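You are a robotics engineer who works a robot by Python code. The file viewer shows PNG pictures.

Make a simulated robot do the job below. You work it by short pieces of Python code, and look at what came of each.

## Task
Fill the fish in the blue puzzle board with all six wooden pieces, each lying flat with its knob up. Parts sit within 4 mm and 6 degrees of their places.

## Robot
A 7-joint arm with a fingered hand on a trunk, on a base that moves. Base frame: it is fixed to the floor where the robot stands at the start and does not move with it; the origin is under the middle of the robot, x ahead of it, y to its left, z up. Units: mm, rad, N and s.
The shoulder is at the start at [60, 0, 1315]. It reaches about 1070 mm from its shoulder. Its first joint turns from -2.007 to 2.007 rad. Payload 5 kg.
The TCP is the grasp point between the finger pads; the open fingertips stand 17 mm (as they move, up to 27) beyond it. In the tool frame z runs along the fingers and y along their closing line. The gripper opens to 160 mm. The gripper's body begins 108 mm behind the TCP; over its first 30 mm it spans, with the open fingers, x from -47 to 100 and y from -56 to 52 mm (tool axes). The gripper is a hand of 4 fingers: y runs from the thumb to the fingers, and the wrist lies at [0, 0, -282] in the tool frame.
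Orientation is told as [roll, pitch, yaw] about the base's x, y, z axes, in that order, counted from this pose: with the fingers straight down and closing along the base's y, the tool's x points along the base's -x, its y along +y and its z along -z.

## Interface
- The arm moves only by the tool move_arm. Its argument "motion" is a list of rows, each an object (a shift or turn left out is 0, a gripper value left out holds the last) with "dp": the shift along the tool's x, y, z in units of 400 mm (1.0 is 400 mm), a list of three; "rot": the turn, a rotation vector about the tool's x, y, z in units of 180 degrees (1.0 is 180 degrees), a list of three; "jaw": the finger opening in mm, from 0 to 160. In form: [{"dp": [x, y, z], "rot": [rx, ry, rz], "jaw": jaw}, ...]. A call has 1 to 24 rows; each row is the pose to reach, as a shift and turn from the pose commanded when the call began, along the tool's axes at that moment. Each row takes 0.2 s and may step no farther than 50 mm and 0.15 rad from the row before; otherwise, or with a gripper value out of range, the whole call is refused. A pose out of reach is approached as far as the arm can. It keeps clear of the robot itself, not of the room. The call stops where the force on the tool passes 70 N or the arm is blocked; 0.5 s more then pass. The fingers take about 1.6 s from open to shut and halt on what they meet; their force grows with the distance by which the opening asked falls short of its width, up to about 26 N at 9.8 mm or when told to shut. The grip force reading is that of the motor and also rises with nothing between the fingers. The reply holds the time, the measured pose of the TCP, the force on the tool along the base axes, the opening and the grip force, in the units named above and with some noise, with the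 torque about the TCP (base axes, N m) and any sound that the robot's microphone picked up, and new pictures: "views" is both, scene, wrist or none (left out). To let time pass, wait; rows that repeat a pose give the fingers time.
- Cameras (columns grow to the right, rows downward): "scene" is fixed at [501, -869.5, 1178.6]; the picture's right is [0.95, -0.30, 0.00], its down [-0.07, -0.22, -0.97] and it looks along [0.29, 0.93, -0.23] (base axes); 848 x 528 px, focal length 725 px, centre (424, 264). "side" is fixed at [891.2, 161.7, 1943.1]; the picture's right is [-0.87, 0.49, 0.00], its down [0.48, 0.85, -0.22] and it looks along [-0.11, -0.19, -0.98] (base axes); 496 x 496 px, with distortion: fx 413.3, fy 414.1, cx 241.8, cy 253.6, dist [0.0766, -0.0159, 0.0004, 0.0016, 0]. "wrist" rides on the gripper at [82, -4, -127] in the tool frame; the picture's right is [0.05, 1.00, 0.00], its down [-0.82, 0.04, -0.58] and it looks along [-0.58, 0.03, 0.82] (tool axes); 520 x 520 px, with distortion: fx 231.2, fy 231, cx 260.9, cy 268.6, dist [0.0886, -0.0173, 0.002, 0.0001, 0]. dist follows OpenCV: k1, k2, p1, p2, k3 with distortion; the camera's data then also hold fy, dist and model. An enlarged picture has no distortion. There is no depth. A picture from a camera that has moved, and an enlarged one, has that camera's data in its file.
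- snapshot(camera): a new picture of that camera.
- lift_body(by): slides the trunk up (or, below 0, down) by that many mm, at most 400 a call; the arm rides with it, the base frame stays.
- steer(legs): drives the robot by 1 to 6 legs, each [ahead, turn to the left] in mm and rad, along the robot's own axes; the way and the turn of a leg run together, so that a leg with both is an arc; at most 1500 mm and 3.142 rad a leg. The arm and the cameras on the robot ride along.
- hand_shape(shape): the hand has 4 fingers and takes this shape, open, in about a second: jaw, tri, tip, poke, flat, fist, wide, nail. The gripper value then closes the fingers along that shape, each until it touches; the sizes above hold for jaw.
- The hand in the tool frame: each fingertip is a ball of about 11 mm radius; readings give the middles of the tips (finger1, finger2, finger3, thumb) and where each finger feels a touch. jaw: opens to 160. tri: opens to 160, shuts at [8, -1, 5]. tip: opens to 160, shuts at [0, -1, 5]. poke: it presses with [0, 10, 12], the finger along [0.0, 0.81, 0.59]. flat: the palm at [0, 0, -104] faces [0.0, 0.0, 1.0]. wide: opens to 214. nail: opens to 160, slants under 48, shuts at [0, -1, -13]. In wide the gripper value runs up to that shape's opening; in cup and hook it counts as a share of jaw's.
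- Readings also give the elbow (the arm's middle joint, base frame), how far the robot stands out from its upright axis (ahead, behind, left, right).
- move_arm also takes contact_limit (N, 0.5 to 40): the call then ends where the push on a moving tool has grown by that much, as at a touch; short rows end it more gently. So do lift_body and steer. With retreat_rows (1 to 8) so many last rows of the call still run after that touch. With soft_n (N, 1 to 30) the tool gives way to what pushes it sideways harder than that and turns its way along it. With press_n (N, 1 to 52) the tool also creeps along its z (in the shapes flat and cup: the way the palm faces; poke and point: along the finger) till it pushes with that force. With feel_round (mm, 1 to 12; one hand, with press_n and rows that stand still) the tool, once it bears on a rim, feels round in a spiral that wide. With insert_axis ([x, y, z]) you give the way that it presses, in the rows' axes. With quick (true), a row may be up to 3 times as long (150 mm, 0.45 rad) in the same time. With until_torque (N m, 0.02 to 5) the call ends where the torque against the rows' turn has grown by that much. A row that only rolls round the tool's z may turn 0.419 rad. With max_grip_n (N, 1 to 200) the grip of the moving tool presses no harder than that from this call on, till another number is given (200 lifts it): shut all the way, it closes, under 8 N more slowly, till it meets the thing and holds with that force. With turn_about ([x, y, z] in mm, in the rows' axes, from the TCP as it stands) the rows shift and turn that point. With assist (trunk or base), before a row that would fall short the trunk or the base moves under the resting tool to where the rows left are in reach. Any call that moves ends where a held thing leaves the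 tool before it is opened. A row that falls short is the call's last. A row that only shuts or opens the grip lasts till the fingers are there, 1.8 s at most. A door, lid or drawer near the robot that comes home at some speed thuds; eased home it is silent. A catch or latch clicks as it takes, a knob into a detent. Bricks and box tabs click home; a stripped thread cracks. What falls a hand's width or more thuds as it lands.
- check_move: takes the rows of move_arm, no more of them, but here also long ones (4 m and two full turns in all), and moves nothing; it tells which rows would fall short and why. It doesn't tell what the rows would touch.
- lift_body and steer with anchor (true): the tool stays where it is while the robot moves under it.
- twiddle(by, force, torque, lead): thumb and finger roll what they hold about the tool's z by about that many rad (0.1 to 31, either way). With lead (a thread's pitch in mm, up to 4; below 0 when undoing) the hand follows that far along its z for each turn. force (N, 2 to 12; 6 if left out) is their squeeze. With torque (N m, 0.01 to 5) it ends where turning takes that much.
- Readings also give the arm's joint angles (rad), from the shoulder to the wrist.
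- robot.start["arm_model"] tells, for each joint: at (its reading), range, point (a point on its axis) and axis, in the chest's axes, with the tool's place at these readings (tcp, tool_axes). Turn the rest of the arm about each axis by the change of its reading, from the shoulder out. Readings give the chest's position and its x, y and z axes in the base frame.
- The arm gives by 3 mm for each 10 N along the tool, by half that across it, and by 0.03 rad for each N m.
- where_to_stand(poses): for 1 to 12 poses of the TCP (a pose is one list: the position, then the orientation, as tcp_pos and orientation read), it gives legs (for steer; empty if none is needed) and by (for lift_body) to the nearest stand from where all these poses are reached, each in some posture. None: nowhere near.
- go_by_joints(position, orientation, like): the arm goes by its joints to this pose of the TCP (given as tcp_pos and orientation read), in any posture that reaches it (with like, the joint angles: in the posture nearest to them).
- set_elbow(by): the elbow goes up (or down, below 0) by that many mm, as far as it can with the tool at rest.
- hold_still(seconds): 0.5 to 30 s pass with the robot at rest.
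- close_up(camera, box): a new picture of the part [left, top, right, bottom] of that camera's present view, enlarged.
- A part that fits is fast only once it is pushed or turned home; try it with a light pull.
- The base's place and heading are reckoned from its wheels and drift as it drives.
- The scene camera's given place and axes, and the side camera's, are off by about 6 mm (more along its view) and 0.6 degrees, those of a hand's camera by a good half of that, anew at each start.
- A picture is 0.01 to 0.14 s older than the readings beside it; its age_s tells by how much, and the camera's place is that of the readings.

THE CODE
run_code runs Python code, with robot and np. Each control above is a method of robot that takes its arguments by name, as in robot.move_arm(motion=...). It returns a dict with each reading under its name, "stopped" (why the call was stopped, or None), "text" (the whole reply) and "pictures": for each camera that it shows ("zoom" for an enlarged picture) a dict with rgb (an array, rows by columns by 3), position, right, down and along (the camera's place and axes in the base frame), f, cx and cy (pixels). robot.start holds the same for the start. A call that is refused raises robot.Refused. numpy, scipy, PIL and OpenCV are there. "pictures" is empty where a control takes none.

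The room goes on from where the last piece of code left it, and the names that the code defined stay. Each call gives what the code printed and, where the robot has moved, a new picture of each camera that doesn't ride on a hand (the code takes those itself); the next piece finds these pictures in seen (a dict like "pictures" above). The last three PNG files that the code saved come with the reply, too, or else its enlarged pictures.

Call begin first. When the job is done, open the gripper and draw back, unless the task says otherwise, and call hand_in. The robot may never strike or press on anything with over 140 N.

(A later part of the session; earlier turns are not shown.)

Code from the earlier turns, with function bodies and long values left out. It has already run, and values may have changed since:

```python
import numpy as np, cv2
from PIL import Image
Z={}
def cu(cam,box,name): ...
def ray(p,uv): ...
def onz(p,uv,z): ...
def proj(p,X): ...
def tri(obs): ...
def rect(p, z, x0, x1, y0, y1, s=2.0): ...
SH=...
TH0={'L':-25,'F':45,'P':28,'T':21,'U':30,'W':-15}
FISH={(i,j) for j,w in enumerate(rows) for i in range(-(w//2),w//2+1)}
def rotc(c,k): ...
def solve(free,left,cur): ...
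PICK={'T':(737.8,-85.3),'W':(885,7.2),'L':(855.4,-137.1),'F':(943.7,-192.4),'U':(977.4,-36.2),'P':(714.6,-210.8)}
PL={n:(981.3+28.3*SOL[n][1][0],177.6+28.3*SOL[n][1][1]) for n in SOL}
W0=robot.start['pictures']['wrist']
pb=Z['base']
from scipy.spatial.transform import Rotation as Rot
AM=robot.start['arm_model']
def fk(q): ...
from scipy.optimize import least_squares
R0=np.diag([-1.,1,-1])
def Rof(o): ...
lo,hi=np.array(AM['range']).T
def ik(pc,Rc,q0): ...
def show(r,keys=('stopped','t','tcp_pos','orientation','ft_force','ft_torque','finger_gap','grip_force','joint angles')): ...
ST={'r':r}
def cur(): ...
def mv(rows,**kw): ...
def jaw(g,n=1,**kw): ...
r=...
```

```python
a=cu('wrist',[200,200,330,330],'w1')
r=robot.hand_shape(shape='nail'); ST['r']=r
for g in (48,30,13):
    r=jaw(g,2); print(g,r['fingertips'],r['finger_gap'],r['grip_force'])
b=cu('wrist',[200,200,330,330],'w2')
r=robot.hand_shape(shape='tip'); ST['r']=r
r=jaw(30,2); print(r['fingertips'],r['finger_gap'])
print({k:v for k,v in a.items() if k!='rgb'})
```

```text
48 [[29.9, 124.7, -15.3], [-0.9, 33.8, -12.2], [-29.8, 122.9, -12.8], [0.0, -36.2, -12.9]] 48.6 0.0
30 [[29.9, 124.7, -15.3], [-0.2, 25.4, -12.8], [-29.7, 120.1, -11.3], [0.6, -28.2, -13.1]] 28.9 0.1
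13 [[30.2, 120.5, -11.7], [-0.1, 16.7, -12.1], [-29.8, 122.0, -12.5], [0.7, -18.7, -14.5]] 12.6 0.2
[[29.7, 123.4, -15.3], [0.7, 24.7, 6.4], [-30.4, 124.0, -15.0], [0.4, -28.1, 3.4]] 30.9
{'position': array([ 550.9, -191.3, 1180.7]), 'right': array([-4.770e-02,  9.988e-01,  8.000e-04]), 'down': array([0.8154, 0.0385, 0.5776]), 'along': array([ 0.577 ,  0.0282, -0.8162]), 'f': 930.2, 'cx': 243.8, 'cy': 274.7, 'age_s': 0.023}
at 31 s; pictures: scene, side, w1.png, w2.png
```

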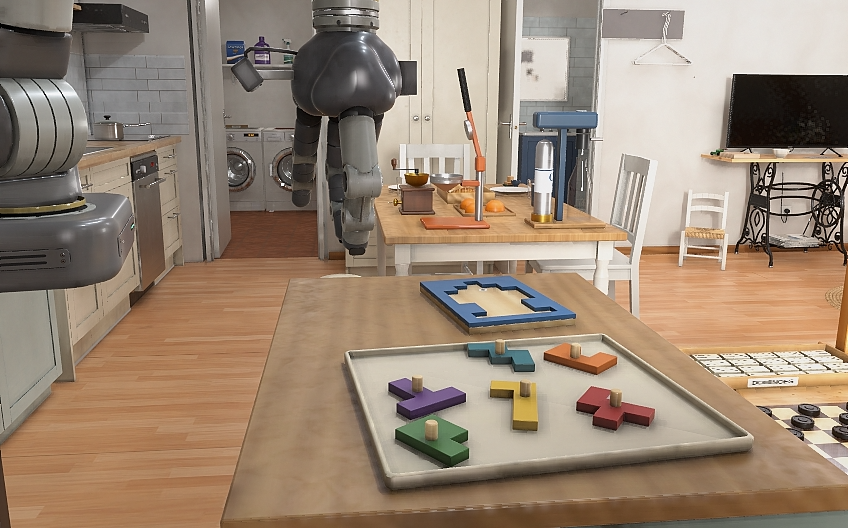

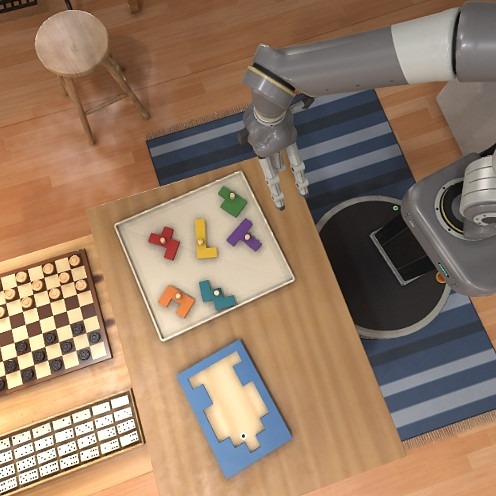

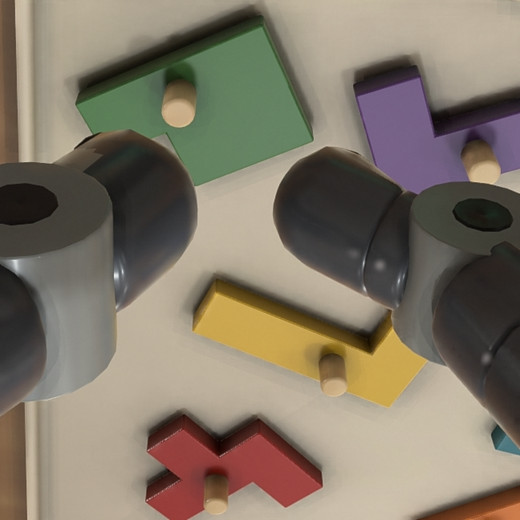

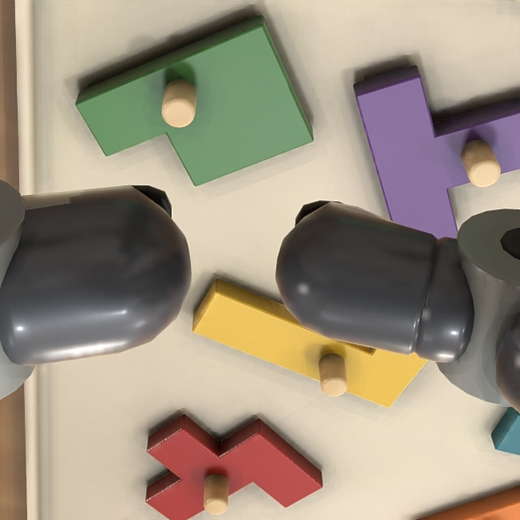

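```python
def Ryaw(deg): return Rof([0,0,np.radians(deg)])
def yaw_now(): return np.degrees(ST['r']['orientation'][2])
def rows_to(p,R,step=35,rstep=0.13,ease=True,dyaw=None):
    p0,Rc=cur(); d=Rc.T@(np.array(p,float)-p0); rv=Rot.from_matrix(Rc.T@R).as_rotvec()
    n=max(1,int(np.ceil(max(np.linalg.norm(d)/step,np.linalg.norm(rv)/rstep))))
    return d,rv,n
def goto(p,yaw=None,R=None,step=35,rstep=0.13,**kw):
    if R is None: R=Ryaw(yaw)
    while True:
        d,rv,n=rows_to(p,R,step,rstep)
        m=min(n,22)
        rows=[{'dp':list(d*(i/n)/400),'rot':list(rv*(i/n)/np.pi)} for i in range(1,m+1)]
        r=mv(rows,**kw)
        if m==n or r['stopped']: return r
def still(n=2,**kw): return mv([{}]*n,**kw)
def pose_avg(k=4):
    P=[];O=[]
    for i in range(k):
        r=robot.hold_still(seconds=0.5); P.append(r['tcp_pos']); O.append(Rof(r['orientation']))
    ST['r']=r
    return np.mean(P,0),Rot.from_matrix(O).mean().as_matrix(),np.std(P,0)
r=goto([760,-20,980],0); show(r)
r=goto([950,270,960],0); show(r); print(r['chest position'])
r=jaw(100,2)
for i in range(5):
    r=robot.hold_still(seconds=0.5); print(r['tcp_pos'],r['orientation'],r['ft_force'])
r=robot.snapshot(camera='wrist'); print(r.keys()); print(r['text'])
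Image.fromarray(r['pictures']['wrist']['rgb']).resize((1040,1040),Image.BICUBIC).save('a.png')
```

```text
{'stopped': None, 't': 32.6, 'tcp_pos': [759.6, -19.1, 979.1], 'orientation': [-0.002, 0.0, -0.006], 'ft_force': [0.6, 0.7, -0.3], 'ft_torque': [0.0, -0.05, 0.02], 'finger_gap': 30.8, 'grip_force': 0.0, 'joint angles': [0.414, 0.354, 0.106, 1.939, -0.314, 0.993, -2.115]}
{'stopped': None, 't': 35.1, 'tcp_pos': [948.3, 270.9, 959.7], 'orientation': [-0.004, 0.005, 0.003], 'ft_force': [0.1, -0.7, -0.7], 'ft_torque': [-0.02, -0.02, 0.02], 'finger_gap': 30.8, 'grip_force': 0.0, 'joint angles': [-0.106, 0.792, 0.166, 1.262, -0.499, 1.299, -1.656]}
[233.4, 139.4, 1141.5]
[948.3, 270.7, 959.5] [0.0, -0.001, 0.003] [-0.7, -0.4, -0.5]
[948.3, 270.7, 959.5] [0.0, -0.001, 0.003] [-0.1, -1.1, -0.5]
[948.3, 270.7, 959.5] [0.0, -0.001, 0.003] [0.6, 0.0, 0.6]
[948.3, 270.7, 959.5] [0.0, -0.001, 0.003] [-0.1, 0.1, -1.2]
[948.3, 270.7, 959.5] [0.0, -0.001, 0.003] [-1.2, -0.2, -0.2]
dict_keys(['stopped', 'text', 'taken', 'pictures'])
taken
at 39 s; pictures: scene, side, a.png
```

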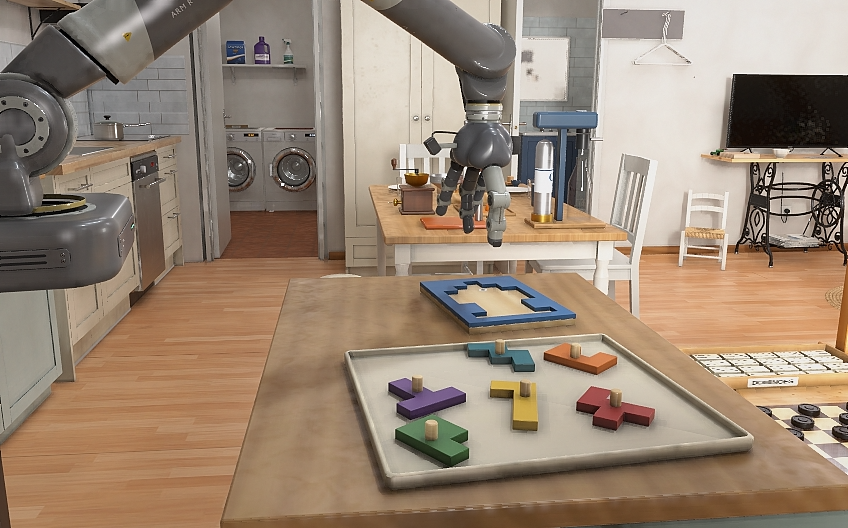

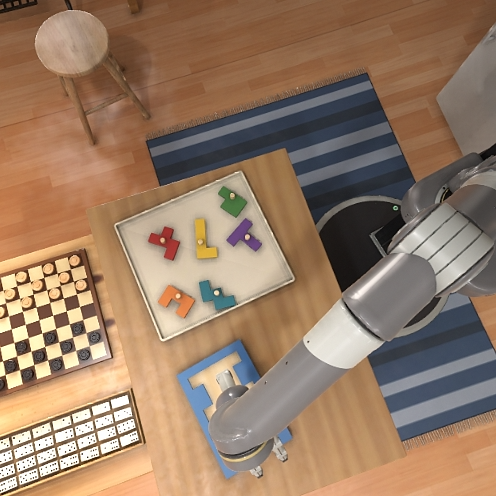

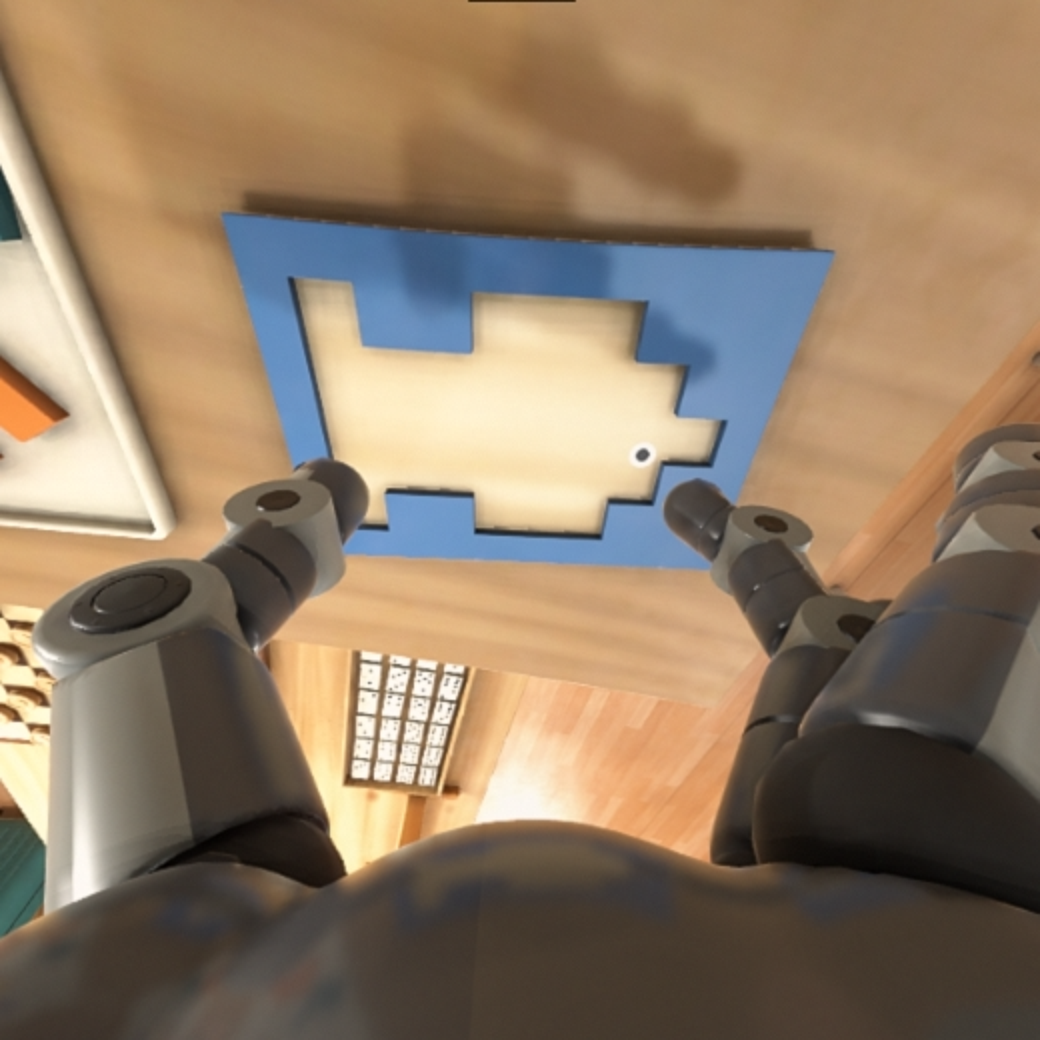

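```python
import os
def wrist_cam():
    p,R=cur()
    return dict(position=p+R@CAMP,right=R@CAMR[:,0],down=R@CAMR[:,1],along=R@CAMR[:,2],f=W0['f'],fy=W0['fy'],cx=W0['cx'],cy=W0['cy'],dist=W0['dist'])
pw=r['pictures']['wrist']
ST['r']=robot.hold_still(seconds=0.5)
p,R=cur(); CAMP=R.T@(pw['position']-p); CAMR=R.T@np.c_[pw['right'],pw['down'],pw['along']]
print(CAMP,CAMR)
def wview(pts,margin=8,minw=87):
    uv=proj(wrist_cam(),pts); a=uv.min(0)-margin; b=uv.max(0)+margin
    w=min(520,max(minw,(b-a).max())); c=np.clip((a+b)/2,w/2,520-w/2)
    box=[int(round(x)) for x in (c[0]-w/2,c[1]-w/2,c[0]+w/2,c[1]+w/2)]
    z=robot.close_up(camera='wrist',box=box)['pictures']['zoom']
    z=dict(z); z['tcp']=cur(); z['box']=box; return z
def settle(t=0.5):
    ST['r']=robot.hold_still(seconds=t); return ST['r']
BOX=[(905,160,830),(1060,160,830),(1060,395,830),(905,395,830)]
CV=[]
r=jaw(130,2)
for pos,yw in [((950,270,960),0),((990,270,905),0),((980,270,925),45),((980,270,925),-45),((980,270,925),-90),((980,270,925),-135),((980,270,925),-180),((960,220,905),-135),((940,300,905),-60),((950,230,905),0)]:
    r=goto(pos,yw); r=settle(); 
    if r['stopped']: break
    CV.append(wview(BOX)); print(r['tcp_pos'],r['orientation'],r['joint angles'],CV[-1]['box'])
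Image.fromarray(np.vstack([np.hstack([c['rgb'] for c in CV[i:i+4]]) for i in (0,4)])).save('a.png')
```

```text
[  81.683391     -2.85458642 -125.58174617] [[ 5.17049325e-02 -8.16108123e-01 -5.75673518e-01]
 [ 9.98659607e-01  4.25536012e-02  2.92706631e-02]
 [ 6.48295400e-04 -5.76384180e-01  8.17176082e-01]]
[949.4, 271.0, 959.7] [0.0, -0.001, 0.003] [-0.103, 0.792, 0.168, 1.258, -0.497, 1.299, -1.66] [137, 80, 397, 340]
[992.0, 269.7, 906.2] [-0.001, 0.001, 0.002] [-0.108, 0.969, 0.157, 1.077, -0.51, 1.306, -1.681] [87, 0, 461, 374]
[978.8, 271.5, 926.1] [0.0, 0.0, 0.782] [-0.03, 0.925, 0.305, 1.136, -0.641, 1.321, -2.393] [80, 0, 415, 336]
[979.7, 268.6, 923.5] [-0.002, 0.005, -0.783] [-0.182, 0.911, 0.012, 1.126, -0.372, 1.306, -0.963] [102, 0, 455, 352]
[981.4, 269.7, 926.1] [0.0, -0.001, -1.57] [-0.288, 0.913, -0.176, 1.129, -0.211, 1.307, -0.262] [113, 0, 425, 312]
[977.9, 269.7, 924.1] [-0.002, 0.005, -2.358] [-0.375, 0.929, -0.342, 1.141, -0.059, 1.318, 0.438] [56, 0, 429, 373]
[979.9, 270.4, 926.0] [0.004, 0.0, -3.136] [-0.466, 0.969, -0.522, 1.126, 0.075, 1.368, 1.129] [84, 12, 418, 346]
[960.5, 219.9, 903.5] [0.005, 0.002, -2.365] [-0.325, 0.88, -0.332, 1.286, -0.031, 1.196, 0.412] [0, 0, 520, 520]
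[940.8, 301.4, 905.5] [-0.004, 0.005, -1.042] [-0.258, 0.846, -0.017, 1.299, -0.304, 1.176, -0.62] [157, 60, 449, 352]
[949.7, 227.5, 905.9] [0.002, -0.005, -0.003] [-0.021, 0.836, 0.19, 1.333, -0.482, 1.15, -1.642] [167, 71, 487, 391]
at 63 s; pictures: scene, side
```

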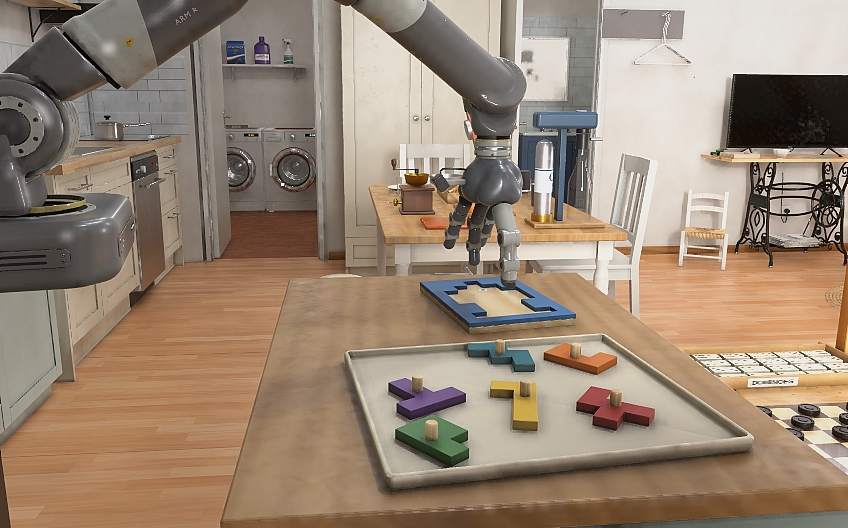

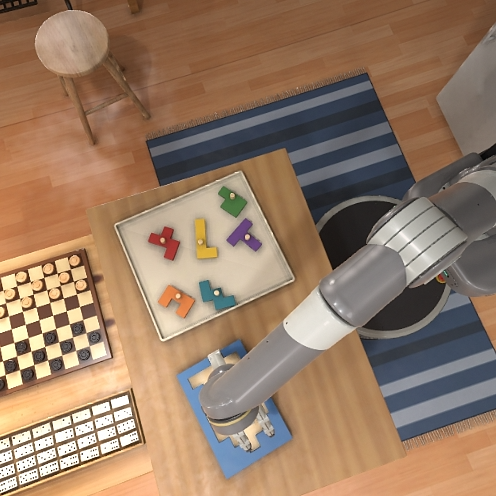

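```python
def outline(cells):
    cells=set(cells); E={}
    for x,y in cells:
        if (x,y-1) not in cells: E[(x-.5,y-.5)]=(x+.5,y-.5)
        if (x+1,y) not in cells: E[(x+.5,y-.5)]=(x+.5,y+.5)
        if (x,y+1) not in cells: E[(x+.5,y+.5)]=(x-.5,y+.5)
        if (x-1,y) not in cells: E[(x-.5,y+.5)]=(x-.5,y-.5)
    s=min(E);P=[s]
    while E[P[-1]]!=s: P.append(E[P[-1]])
    P=np.array(P); d=np.roll(P,-1,0)-P; dp=np.roll(d,1,0)
    k=np.abs(d-dp).sum(1)>0; P=P[k];d=d[k];dp=dp[k]
    nrm=lambda d:np.c_[d[:,1],-d[:,0]]
    return P,nrm(d)+nrm(dp)   # CCW corners (cell units), outward offset dirs
def poly(cells,c,off):
    P,N=outline(cells); return P*c+N*off
def place(P2,pose):
    x,y,z,th=pose[:4]; R=Rot.from_euler('z',th,degrees=True).as_matrix()
    if len(pose)>4: R=Rot.from_euler('xy',pose[4:6],degrees=True).as_matrix()@R
    return np.c_[P2,np.zeros(len(P2))]@R.T+[x,y,z]
def draw(p,polys,s=1,col=(255,0,0),im=None):
    if im is None: im=cv2.resize(p['rgb'],None,fx=s,fy=s,interpolation=cv2.INTER_CUBIC)
    for P in polys:
        uv=proj(p,P)*s-0.5
        cv2.polylines(im,[np.round(uv*16).astype(np.int32)],True,col,1,cv2.LINE_AA,4)
    return im
B0=[981.3,177.6,830,0]
ims=[draw(c,[place(poly(FISH,28.3,0.7),B0)]) for c in CV]
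Image.fromarray(np.vstack([np.hstack(ims[i:i+4]) for i in (0,4)])).save('ov.png')
```

```text
at 63 s; pictures: none, as the robot has not moved
```

View /workdir/runs/start0/ov.png

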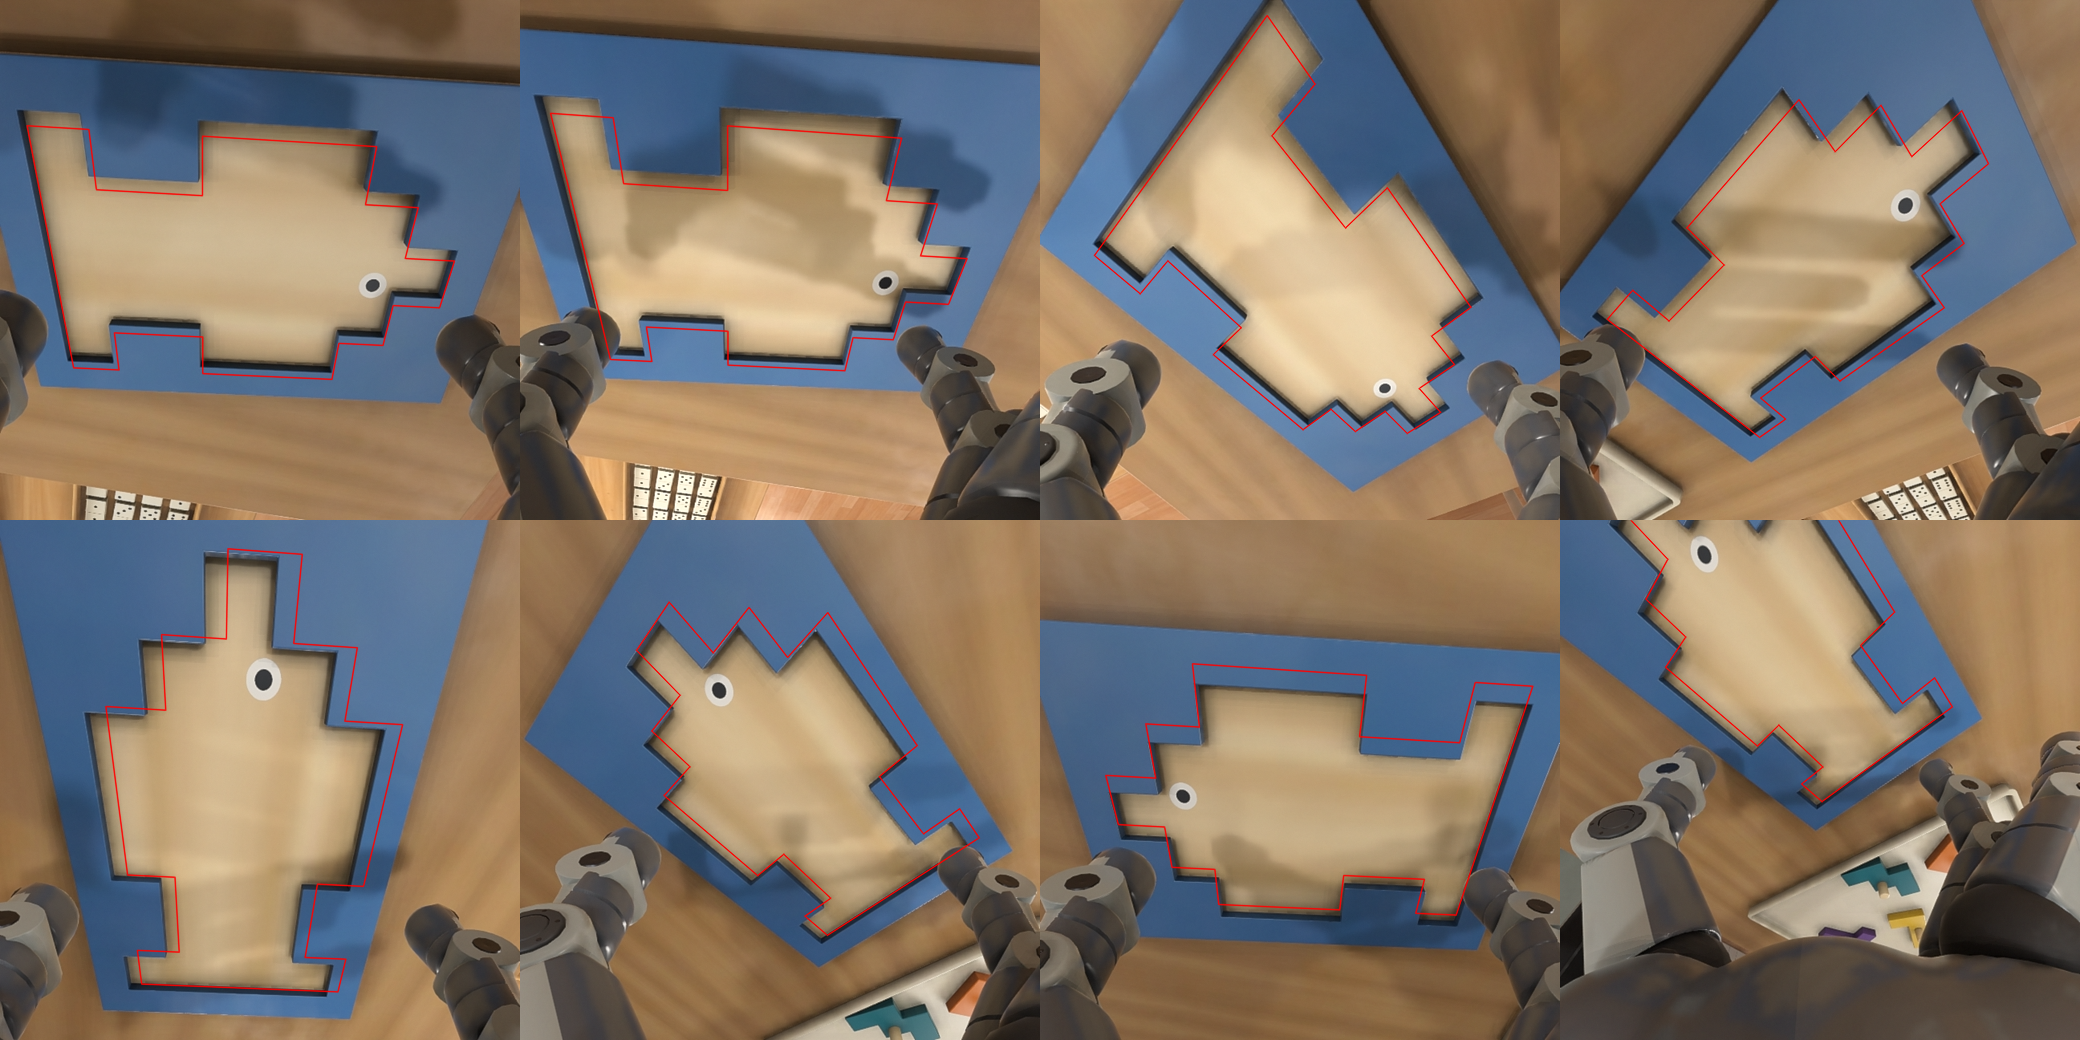

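```python
from scipy.ndimage import map_coordinates, gaussian_filter, gaussian_filter1d
def fproj(p,X):
    X=X-p['position']; z=X@p['along']
    if 'dist' in p: return proj(p,X+p['position'])
    return np.c_[p['f']*(X@p['right'])/z+p['cx'],p['f']*(X@p['down'])/z+p['cy']]
def samples(P2,sp=3.,m=2.):
    # edge index, fraction
    I=[];T=[]
    for i in range(len(P2)):
        L=np.linalg.norm(P2[(i+1)%len(P2)]-P2[i]); t=np.arange(m,L-m+1e-6,sp); t=t+(L-m-t[-1])/2
        I+=[i]*len(t);T+=list(t/L)
    return np.array(I),np.array(T)
def spts(P,I,T): return P[I]*(1-T[:,None])+P[(I+1)%len(P)]*T[:,None]
def find_edges(p,F,P3,I,T,rng,sign,thr,ok=None):
    # P3 CCW seen from above. sign=+1: F is high inside the polygon.
    X=spts(P3,I,T); d=P3[(I+1)%len(P3)]-P3[I]; d/=np.linalg.norm(d,axis=1,keepdims=True)
    out=np.cross(d,[0,0,1.])
    u=fproj(p,X); t=fproj(p,X+d)-u; t/=np.linalg.norm(t,axis=1,keepdims=True); n=np.c_[t[:,1],-t[:,0]]
    n*=np.sign(((fproj(p,X+out)-u)*n).sum(1))[:,None]
    s=np.arange(-rng-2,rng+2.01,0.25)
    prof=0
    for k in (-1,0,1):
        Q=u[:,None]+n[:,None]*s[None,:,None]+t[:,None]*k
        prof=prof+map_coordinates(F,[Q[...,1]-0.5,Q[...,0]-0.5],order=1,mode='nearest')/3
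    g=-sign*gaussian_filter1d(prof,3,axis=1,order=1)*4
    g[:,:8]=0;g[:,-8:]=0
    j=g.argmax(1); gm=g.max(1); jj=np.clip(j,1,len(s)-2); r=np.arange(len(j))
    den=g[r,jj-1]-2*g[r,jj]+g[r,jj+1]; off=np.where(den<0,0.5*(g[r,jj-1]-g[r,jj+1])/np.minimum(den,-1e-9),0)
    e=u+n*(s[jj]+0.25*off)[:,None]
    H,W=F.shape
    good=(gm>thr)&(j>8)&(j<len(s)-9)&(e[:,0]>3)&(e[:,0]<W-3)&(e[:,1]>3)&(e[:,1]<H-3)&((X-p['position'])@p['along']>20)
    if ok is not None:
        q=e-sign*n*3; good&=map_coordinates(ok.astype(float),[q[:,1]-.5,q[:,0]-.5],order=0,mode='nearest')>0.5
    return I[good],T[good],e[good],n[good]
def eres(p,P3,E):
    I,T,e,n=E; return ((fproj(p,spts(P3,I,T))-e)*n).sum(1)
def fblue(p):
    a=p['rgb'].astype(float); F=a[...,2]-a[...,0]
    hsv=cv2.cvtColor(p['rgb'],cv2.COLOR_RGB2HSV)
    ok=(hsv[...,0]>100)&(hsv[...,0]<115)&(hsv[...,1]>85)&(hsv[...,2]>60)
    return np.maximum(F,0)+0.0*F,ok
def fblue2(p):
    a=p['rgb'].astype(float); F=a[...,2]-a[...,0]; _,ok=fblue(p); return F,ok
def cor(p,he):
    # hand-eye correction: translation in tool axes, rotation in tool axes about the camera
    R=p['tcp'][1]; dR=Rot.from_rotvec(R@np.radians(he[3:6])).as_matrix()
    q=dict(p); q['position']=p['position']+R@he[:3]
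    for k in ('right','down','along'): q[k]=dR@p[k]
    return q
x=np.r_[974,177.6,829,0,28.2,0.7,np.zeros(6)]
I,T=samples(poly(FISH,28.2,.7))
FB=[fblue2(c) for c in CV]
for rng in (14,8,4,2.5,2.5):
    P3=place(poly(FISH,x[4],x[5]),x[:4])
    Es=[find_edges(cor(c,x[6:]),F,P3,I,T,rng,-1,5,ok) for c,(F,ok) in zip(CV,FB)]
    def f(x):
        P3=place(poly(FISH,x[4],x[5]),x[:4])
        return np.concatenate([eres(cor(c,x[6:]),P3,E) for c,E in zip(CV,Es)]+[x[6:9]/1,x[9:]*3])
    s=least_squares(f,x,loss='soft_l1',f_scale=0.7); x=s.x
    print(rng,x.round(2),len(s.fun),np.median(np.abs(s.fun)).round(2))
XC=x.copy()
for c,E in zip(CV,Es):
    g=lambda b:eres(cor(c,XC[6:]),place(poly(FISH,XC[4],XC[5]),b),E)
    s=least_squares(g,XC[:4],loss='soft_l1',f_scale=.5); print((s.x-XC[:4]).round(2),len(s.fun),np.median(np.abs(s.fun)).round(2))
```

```text
14 [ 9.7344e+02  1.7661e+02  8.3547e+02 -2.3000e-01  2.7990e+01  1.8000e-01
 -5.0000e-02  3.6200e+00  6.0000e-02  5.0000e-01 -2.5000e-01  4.6000e-01] 2308 1.18
8 [ 9.7349e+02  1.7648e+02  8.3509e+02 -1.8000e-01  2.8030e+01  2.0000e-01
 -1.0000e-01  3.7600e+00  1.6000e-01  5.6000e-01 -2.0000e-01  4.1000e-01] 2335 1.03
4 [ 9.7359e+02  1.7649e+02  8.3533e+02 -6.0000e-02  2.8020e+01  2.1000e-01
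 -7.3000e-01  3.5400e+00  3.7000e-01  5.7000e-01 -5.0000e-02  3.0000e-01] 2218 0.79
2.5 [ 9.7349e+02  1.7633e+02  8.3386e+02 -2.0000e-02  2.8080e+01  2.9000e-01
 -6.3000e-01  3.2100e+00  2.0100e+00  5.0000e-01 -1.0000e-02  2.8000e-01] 2289 0.51
2.5 [ 9.7336e+02  1.7646e+02  8.2831e+02 -5.0000e-02  2.8050e+01  3.5000e-01
 -2.2000e-01  2.8400e+00  8.2100e+00  3.8000e-01 -1.3000e-01  3.1000e-01] 2317 0.45
[-0.07  0.47 -0.25 -0.06] 258 0.16
[ 0.7  -0.21 -0.14  0.13] 249 0.27
[-0.87 -0.24  0.75 -0.08] 243 0.18
[ 0.23 -0.07  0.14 -0.07] 255 0.17
[-0.14  0.06  0.13 -0.03] 248 0.23
[-0.35  0.1  -0.15 -0.08] 183 0.11
[0.3  0.19 0.24 0.02] 252 0.18
[-0.28 -0.06 -0.74 -0.22] 153 0.55
[-0.3  -0.32  0.35  0.01] 266 0.17
[-0.14  1.23  0.11  0.05] 204 0.1
at 63 s; pictures: none, as the robot has not moved
```

```python
np.set_printoptions(suppress=True,linewidth=160)
def f(x):
    P3=place(poly(FISH,28.,x[5]),x[:4])
    return np.concatenate([eres(cor(c,x[6:]),P3,E) for c,E in zip(CV,Es)])
def ff(y):
    x=np.r_[y[:4],28,y[4:7],0,y[7:]]; return f(x)
s=least_squares(ff,np.r_[XC[:2],836,0,.4,0,3,.4,0,.3],loss='soft_l1',f_scale=.7); y=s.x
XC=np.r_[y[:4],28,y[4:7],0,y[7:]]; print(XC.round(2)); HE=XC[6:].copy(); BP=XC[:4].copy()
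r=goto((850,100,960),0); r=jaw(14,2); 
FT=[]
for i in range(6):
    r=settle(); FT.append(r['fingertips'])
print(np.array(FT)[:,[1,3]].reshape(6,-1))
FT=np.mean(FT,0)
p,R=cur()
v=wview([p+R@[0,35,5],p+R@[0,-35,5]],margin=0)
vc=cor(v,HE); im=cv2.resize(v['rgb'],None,fx=2,fy=2,interpolation=cv2.INTER_CUBIC)
def circle_sphere(pc,C,rad):
    d=C-pc['position']; D=np.linalg.norm(d); d/=D; a=np.cross(d,[1,0,0]); a/=np.linalg.norm(a); b=np.cross(d,a)
    t=np.linspace(0,2*np.pi,60); return C-d*rad**2/D+rad*np.sqrt(1-rad**2/D**2)*(np.cos(t)[:,None]*a+np.sin(t)[:,None]*b)
im=draw(vc,[circle_sphere(vc,p+R@FT[k],11) for k in (1,3)],s=2,im=im)
Image.fromarray(im).save('tips.png')
```

```text
[973.25 176.62 836.86  -0.11  28.     0.36  -0.37   2.92   0.     0.38  -0.13   0.36]
[[  0.5  17.1   6.    0.2 -19.8   4.7]
 [  0.5  17.1   6.    0.2 -19.8   4.7]
 [  0.5  17.1   6.    0.2 -19.8   4.7]
 [  0.5  17.1   6.    0.2 -19.8   4.7]
 [  0.5  17.1   6.    0.2 -19.8   4.7]
 [  0.5  17.1   6.    0.2 -19.8   4.7]]
at 71 s; pictures: scene, side, tips.png
```

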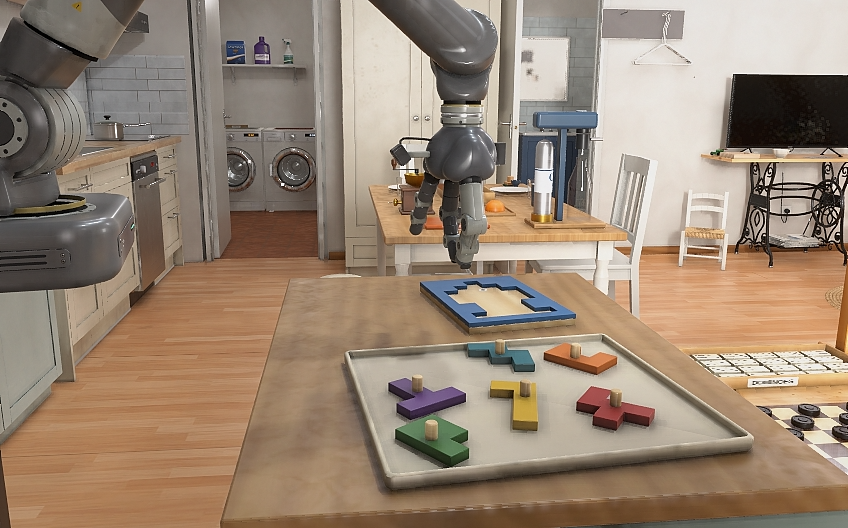

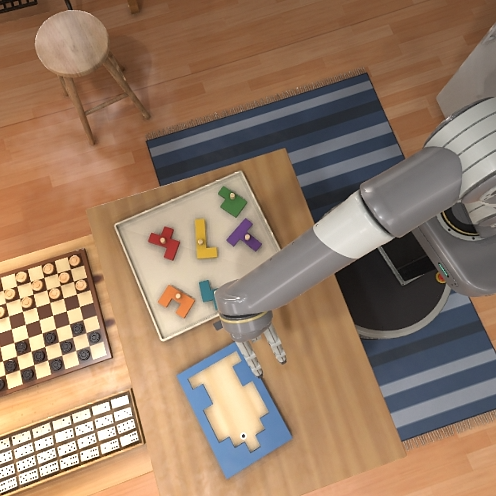

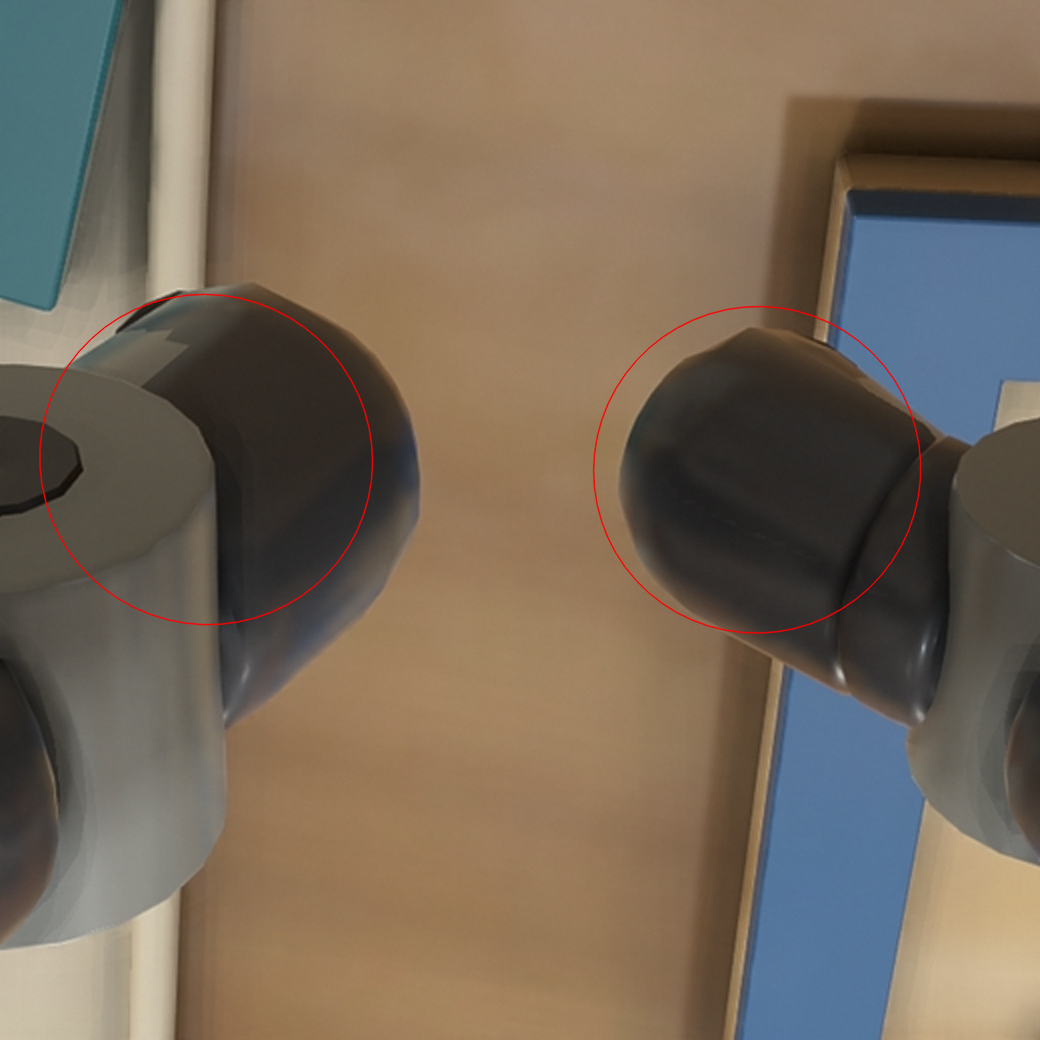

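View /workdir/runs/start0/tips.png

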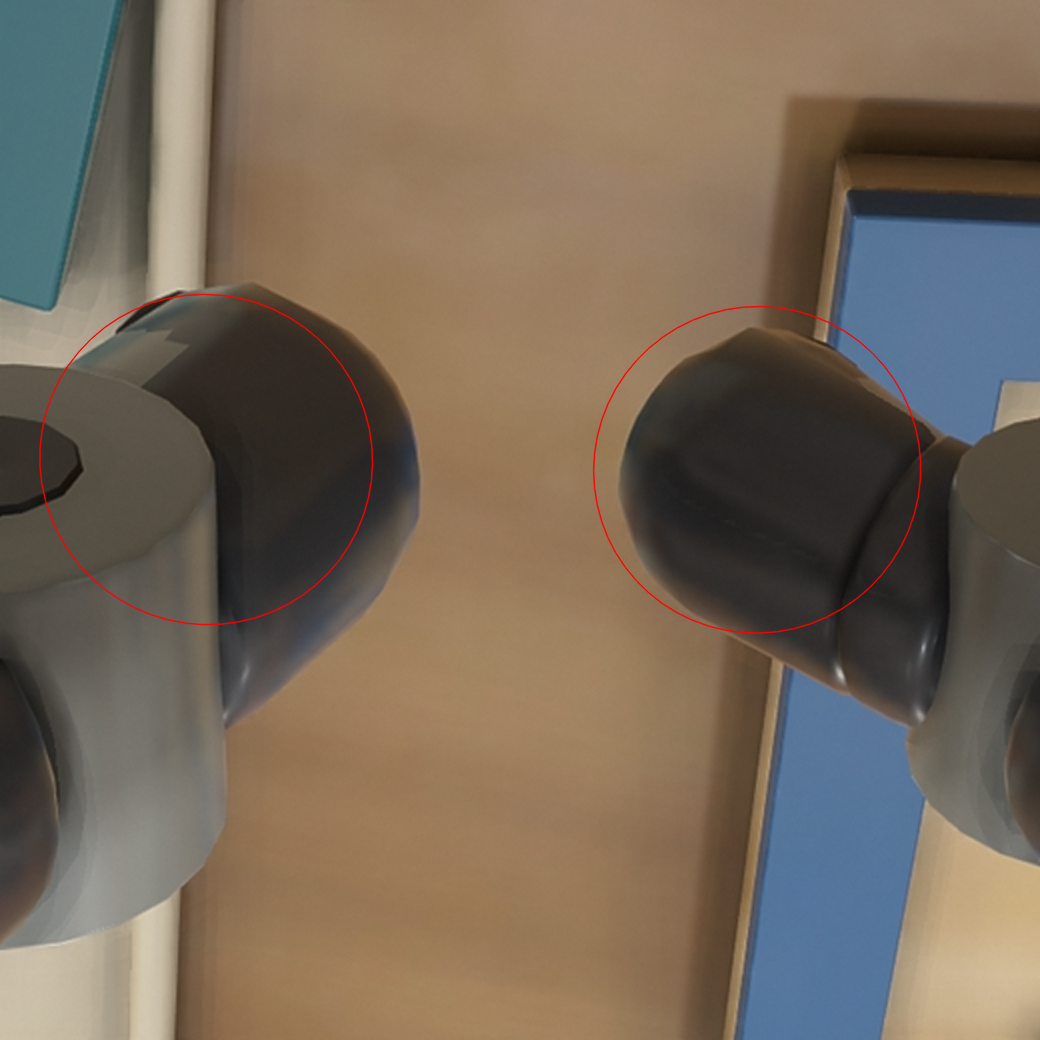

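```python
r=jaw(120,2)
TV=[]
PK={n:np.array([PICK[n][0]-7,PICK[n][1],835,TH0[n]]) for n in PICK}
for pos,yw,names in [((900,-20,920),0,'WU'),((880,-160,920),0,'LF'),((720,-140,920),0,'TP'),((730,-170,920),-90,'TP'),((890,-170,920),-90,'LF'),((920,-30,920),-90,'WU')]:
    r=goto(pos,yw); r=settle()
    if r['stopped']: break
    for n in names:
        v=wview(place(poly(SH[n],28,-1),PK[n]),margin=18); v['n']=n; TV.append(v)
    print(r['tcp_pos'],r['orientation'],r['joint angles'])
ims=[draw(cor(c,HE),[place(poly(SH[c['n']],28,-.9),PK[c['n']])]) for c in TV]
Image.fromarray(np.vstack([np.hstack(ims[i:i+4]) for i in (0,4,8)])).save('ov.png')
```

```text
[899.2, -18.3, 919.1] [-0.001, 0.002, 0.008] [0.368, 0.738, 0.175, 1.477, -0.447, 1.105, -2.032]
[880.7, -160.3, 920.5] [0.007, 0.002, -0.002] [0.571, 0.815, 0.162, 1.326, -0.463, 1.192, -2.29]
[721.5, -138.9, 918.8] [-0.005, -0.002, 0.0] [0.698, 0.487, 0.15, 1.918, -0.335, 0.859, -2.283]
[728.8, -172.0, 919.9] [-0.004, 0.003, -1.567] [0.456, 0.545, -0.202, 1.822, -0.098, 0.925, -0.984]
[890.2, -171.1, 920.6] [0.005, 0.001, -1.576] [0.368, 0.843, -0.18, 1.274, -0.175, 1.211, -0.904]
[919.7, -28.9, 917.8] [-0.003, -0.001, -1.577] [0.148, 0.787, -0.169, 1.382, -0.171, 1.155, -0.665]
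at 86 s; pictures: scene, side
```

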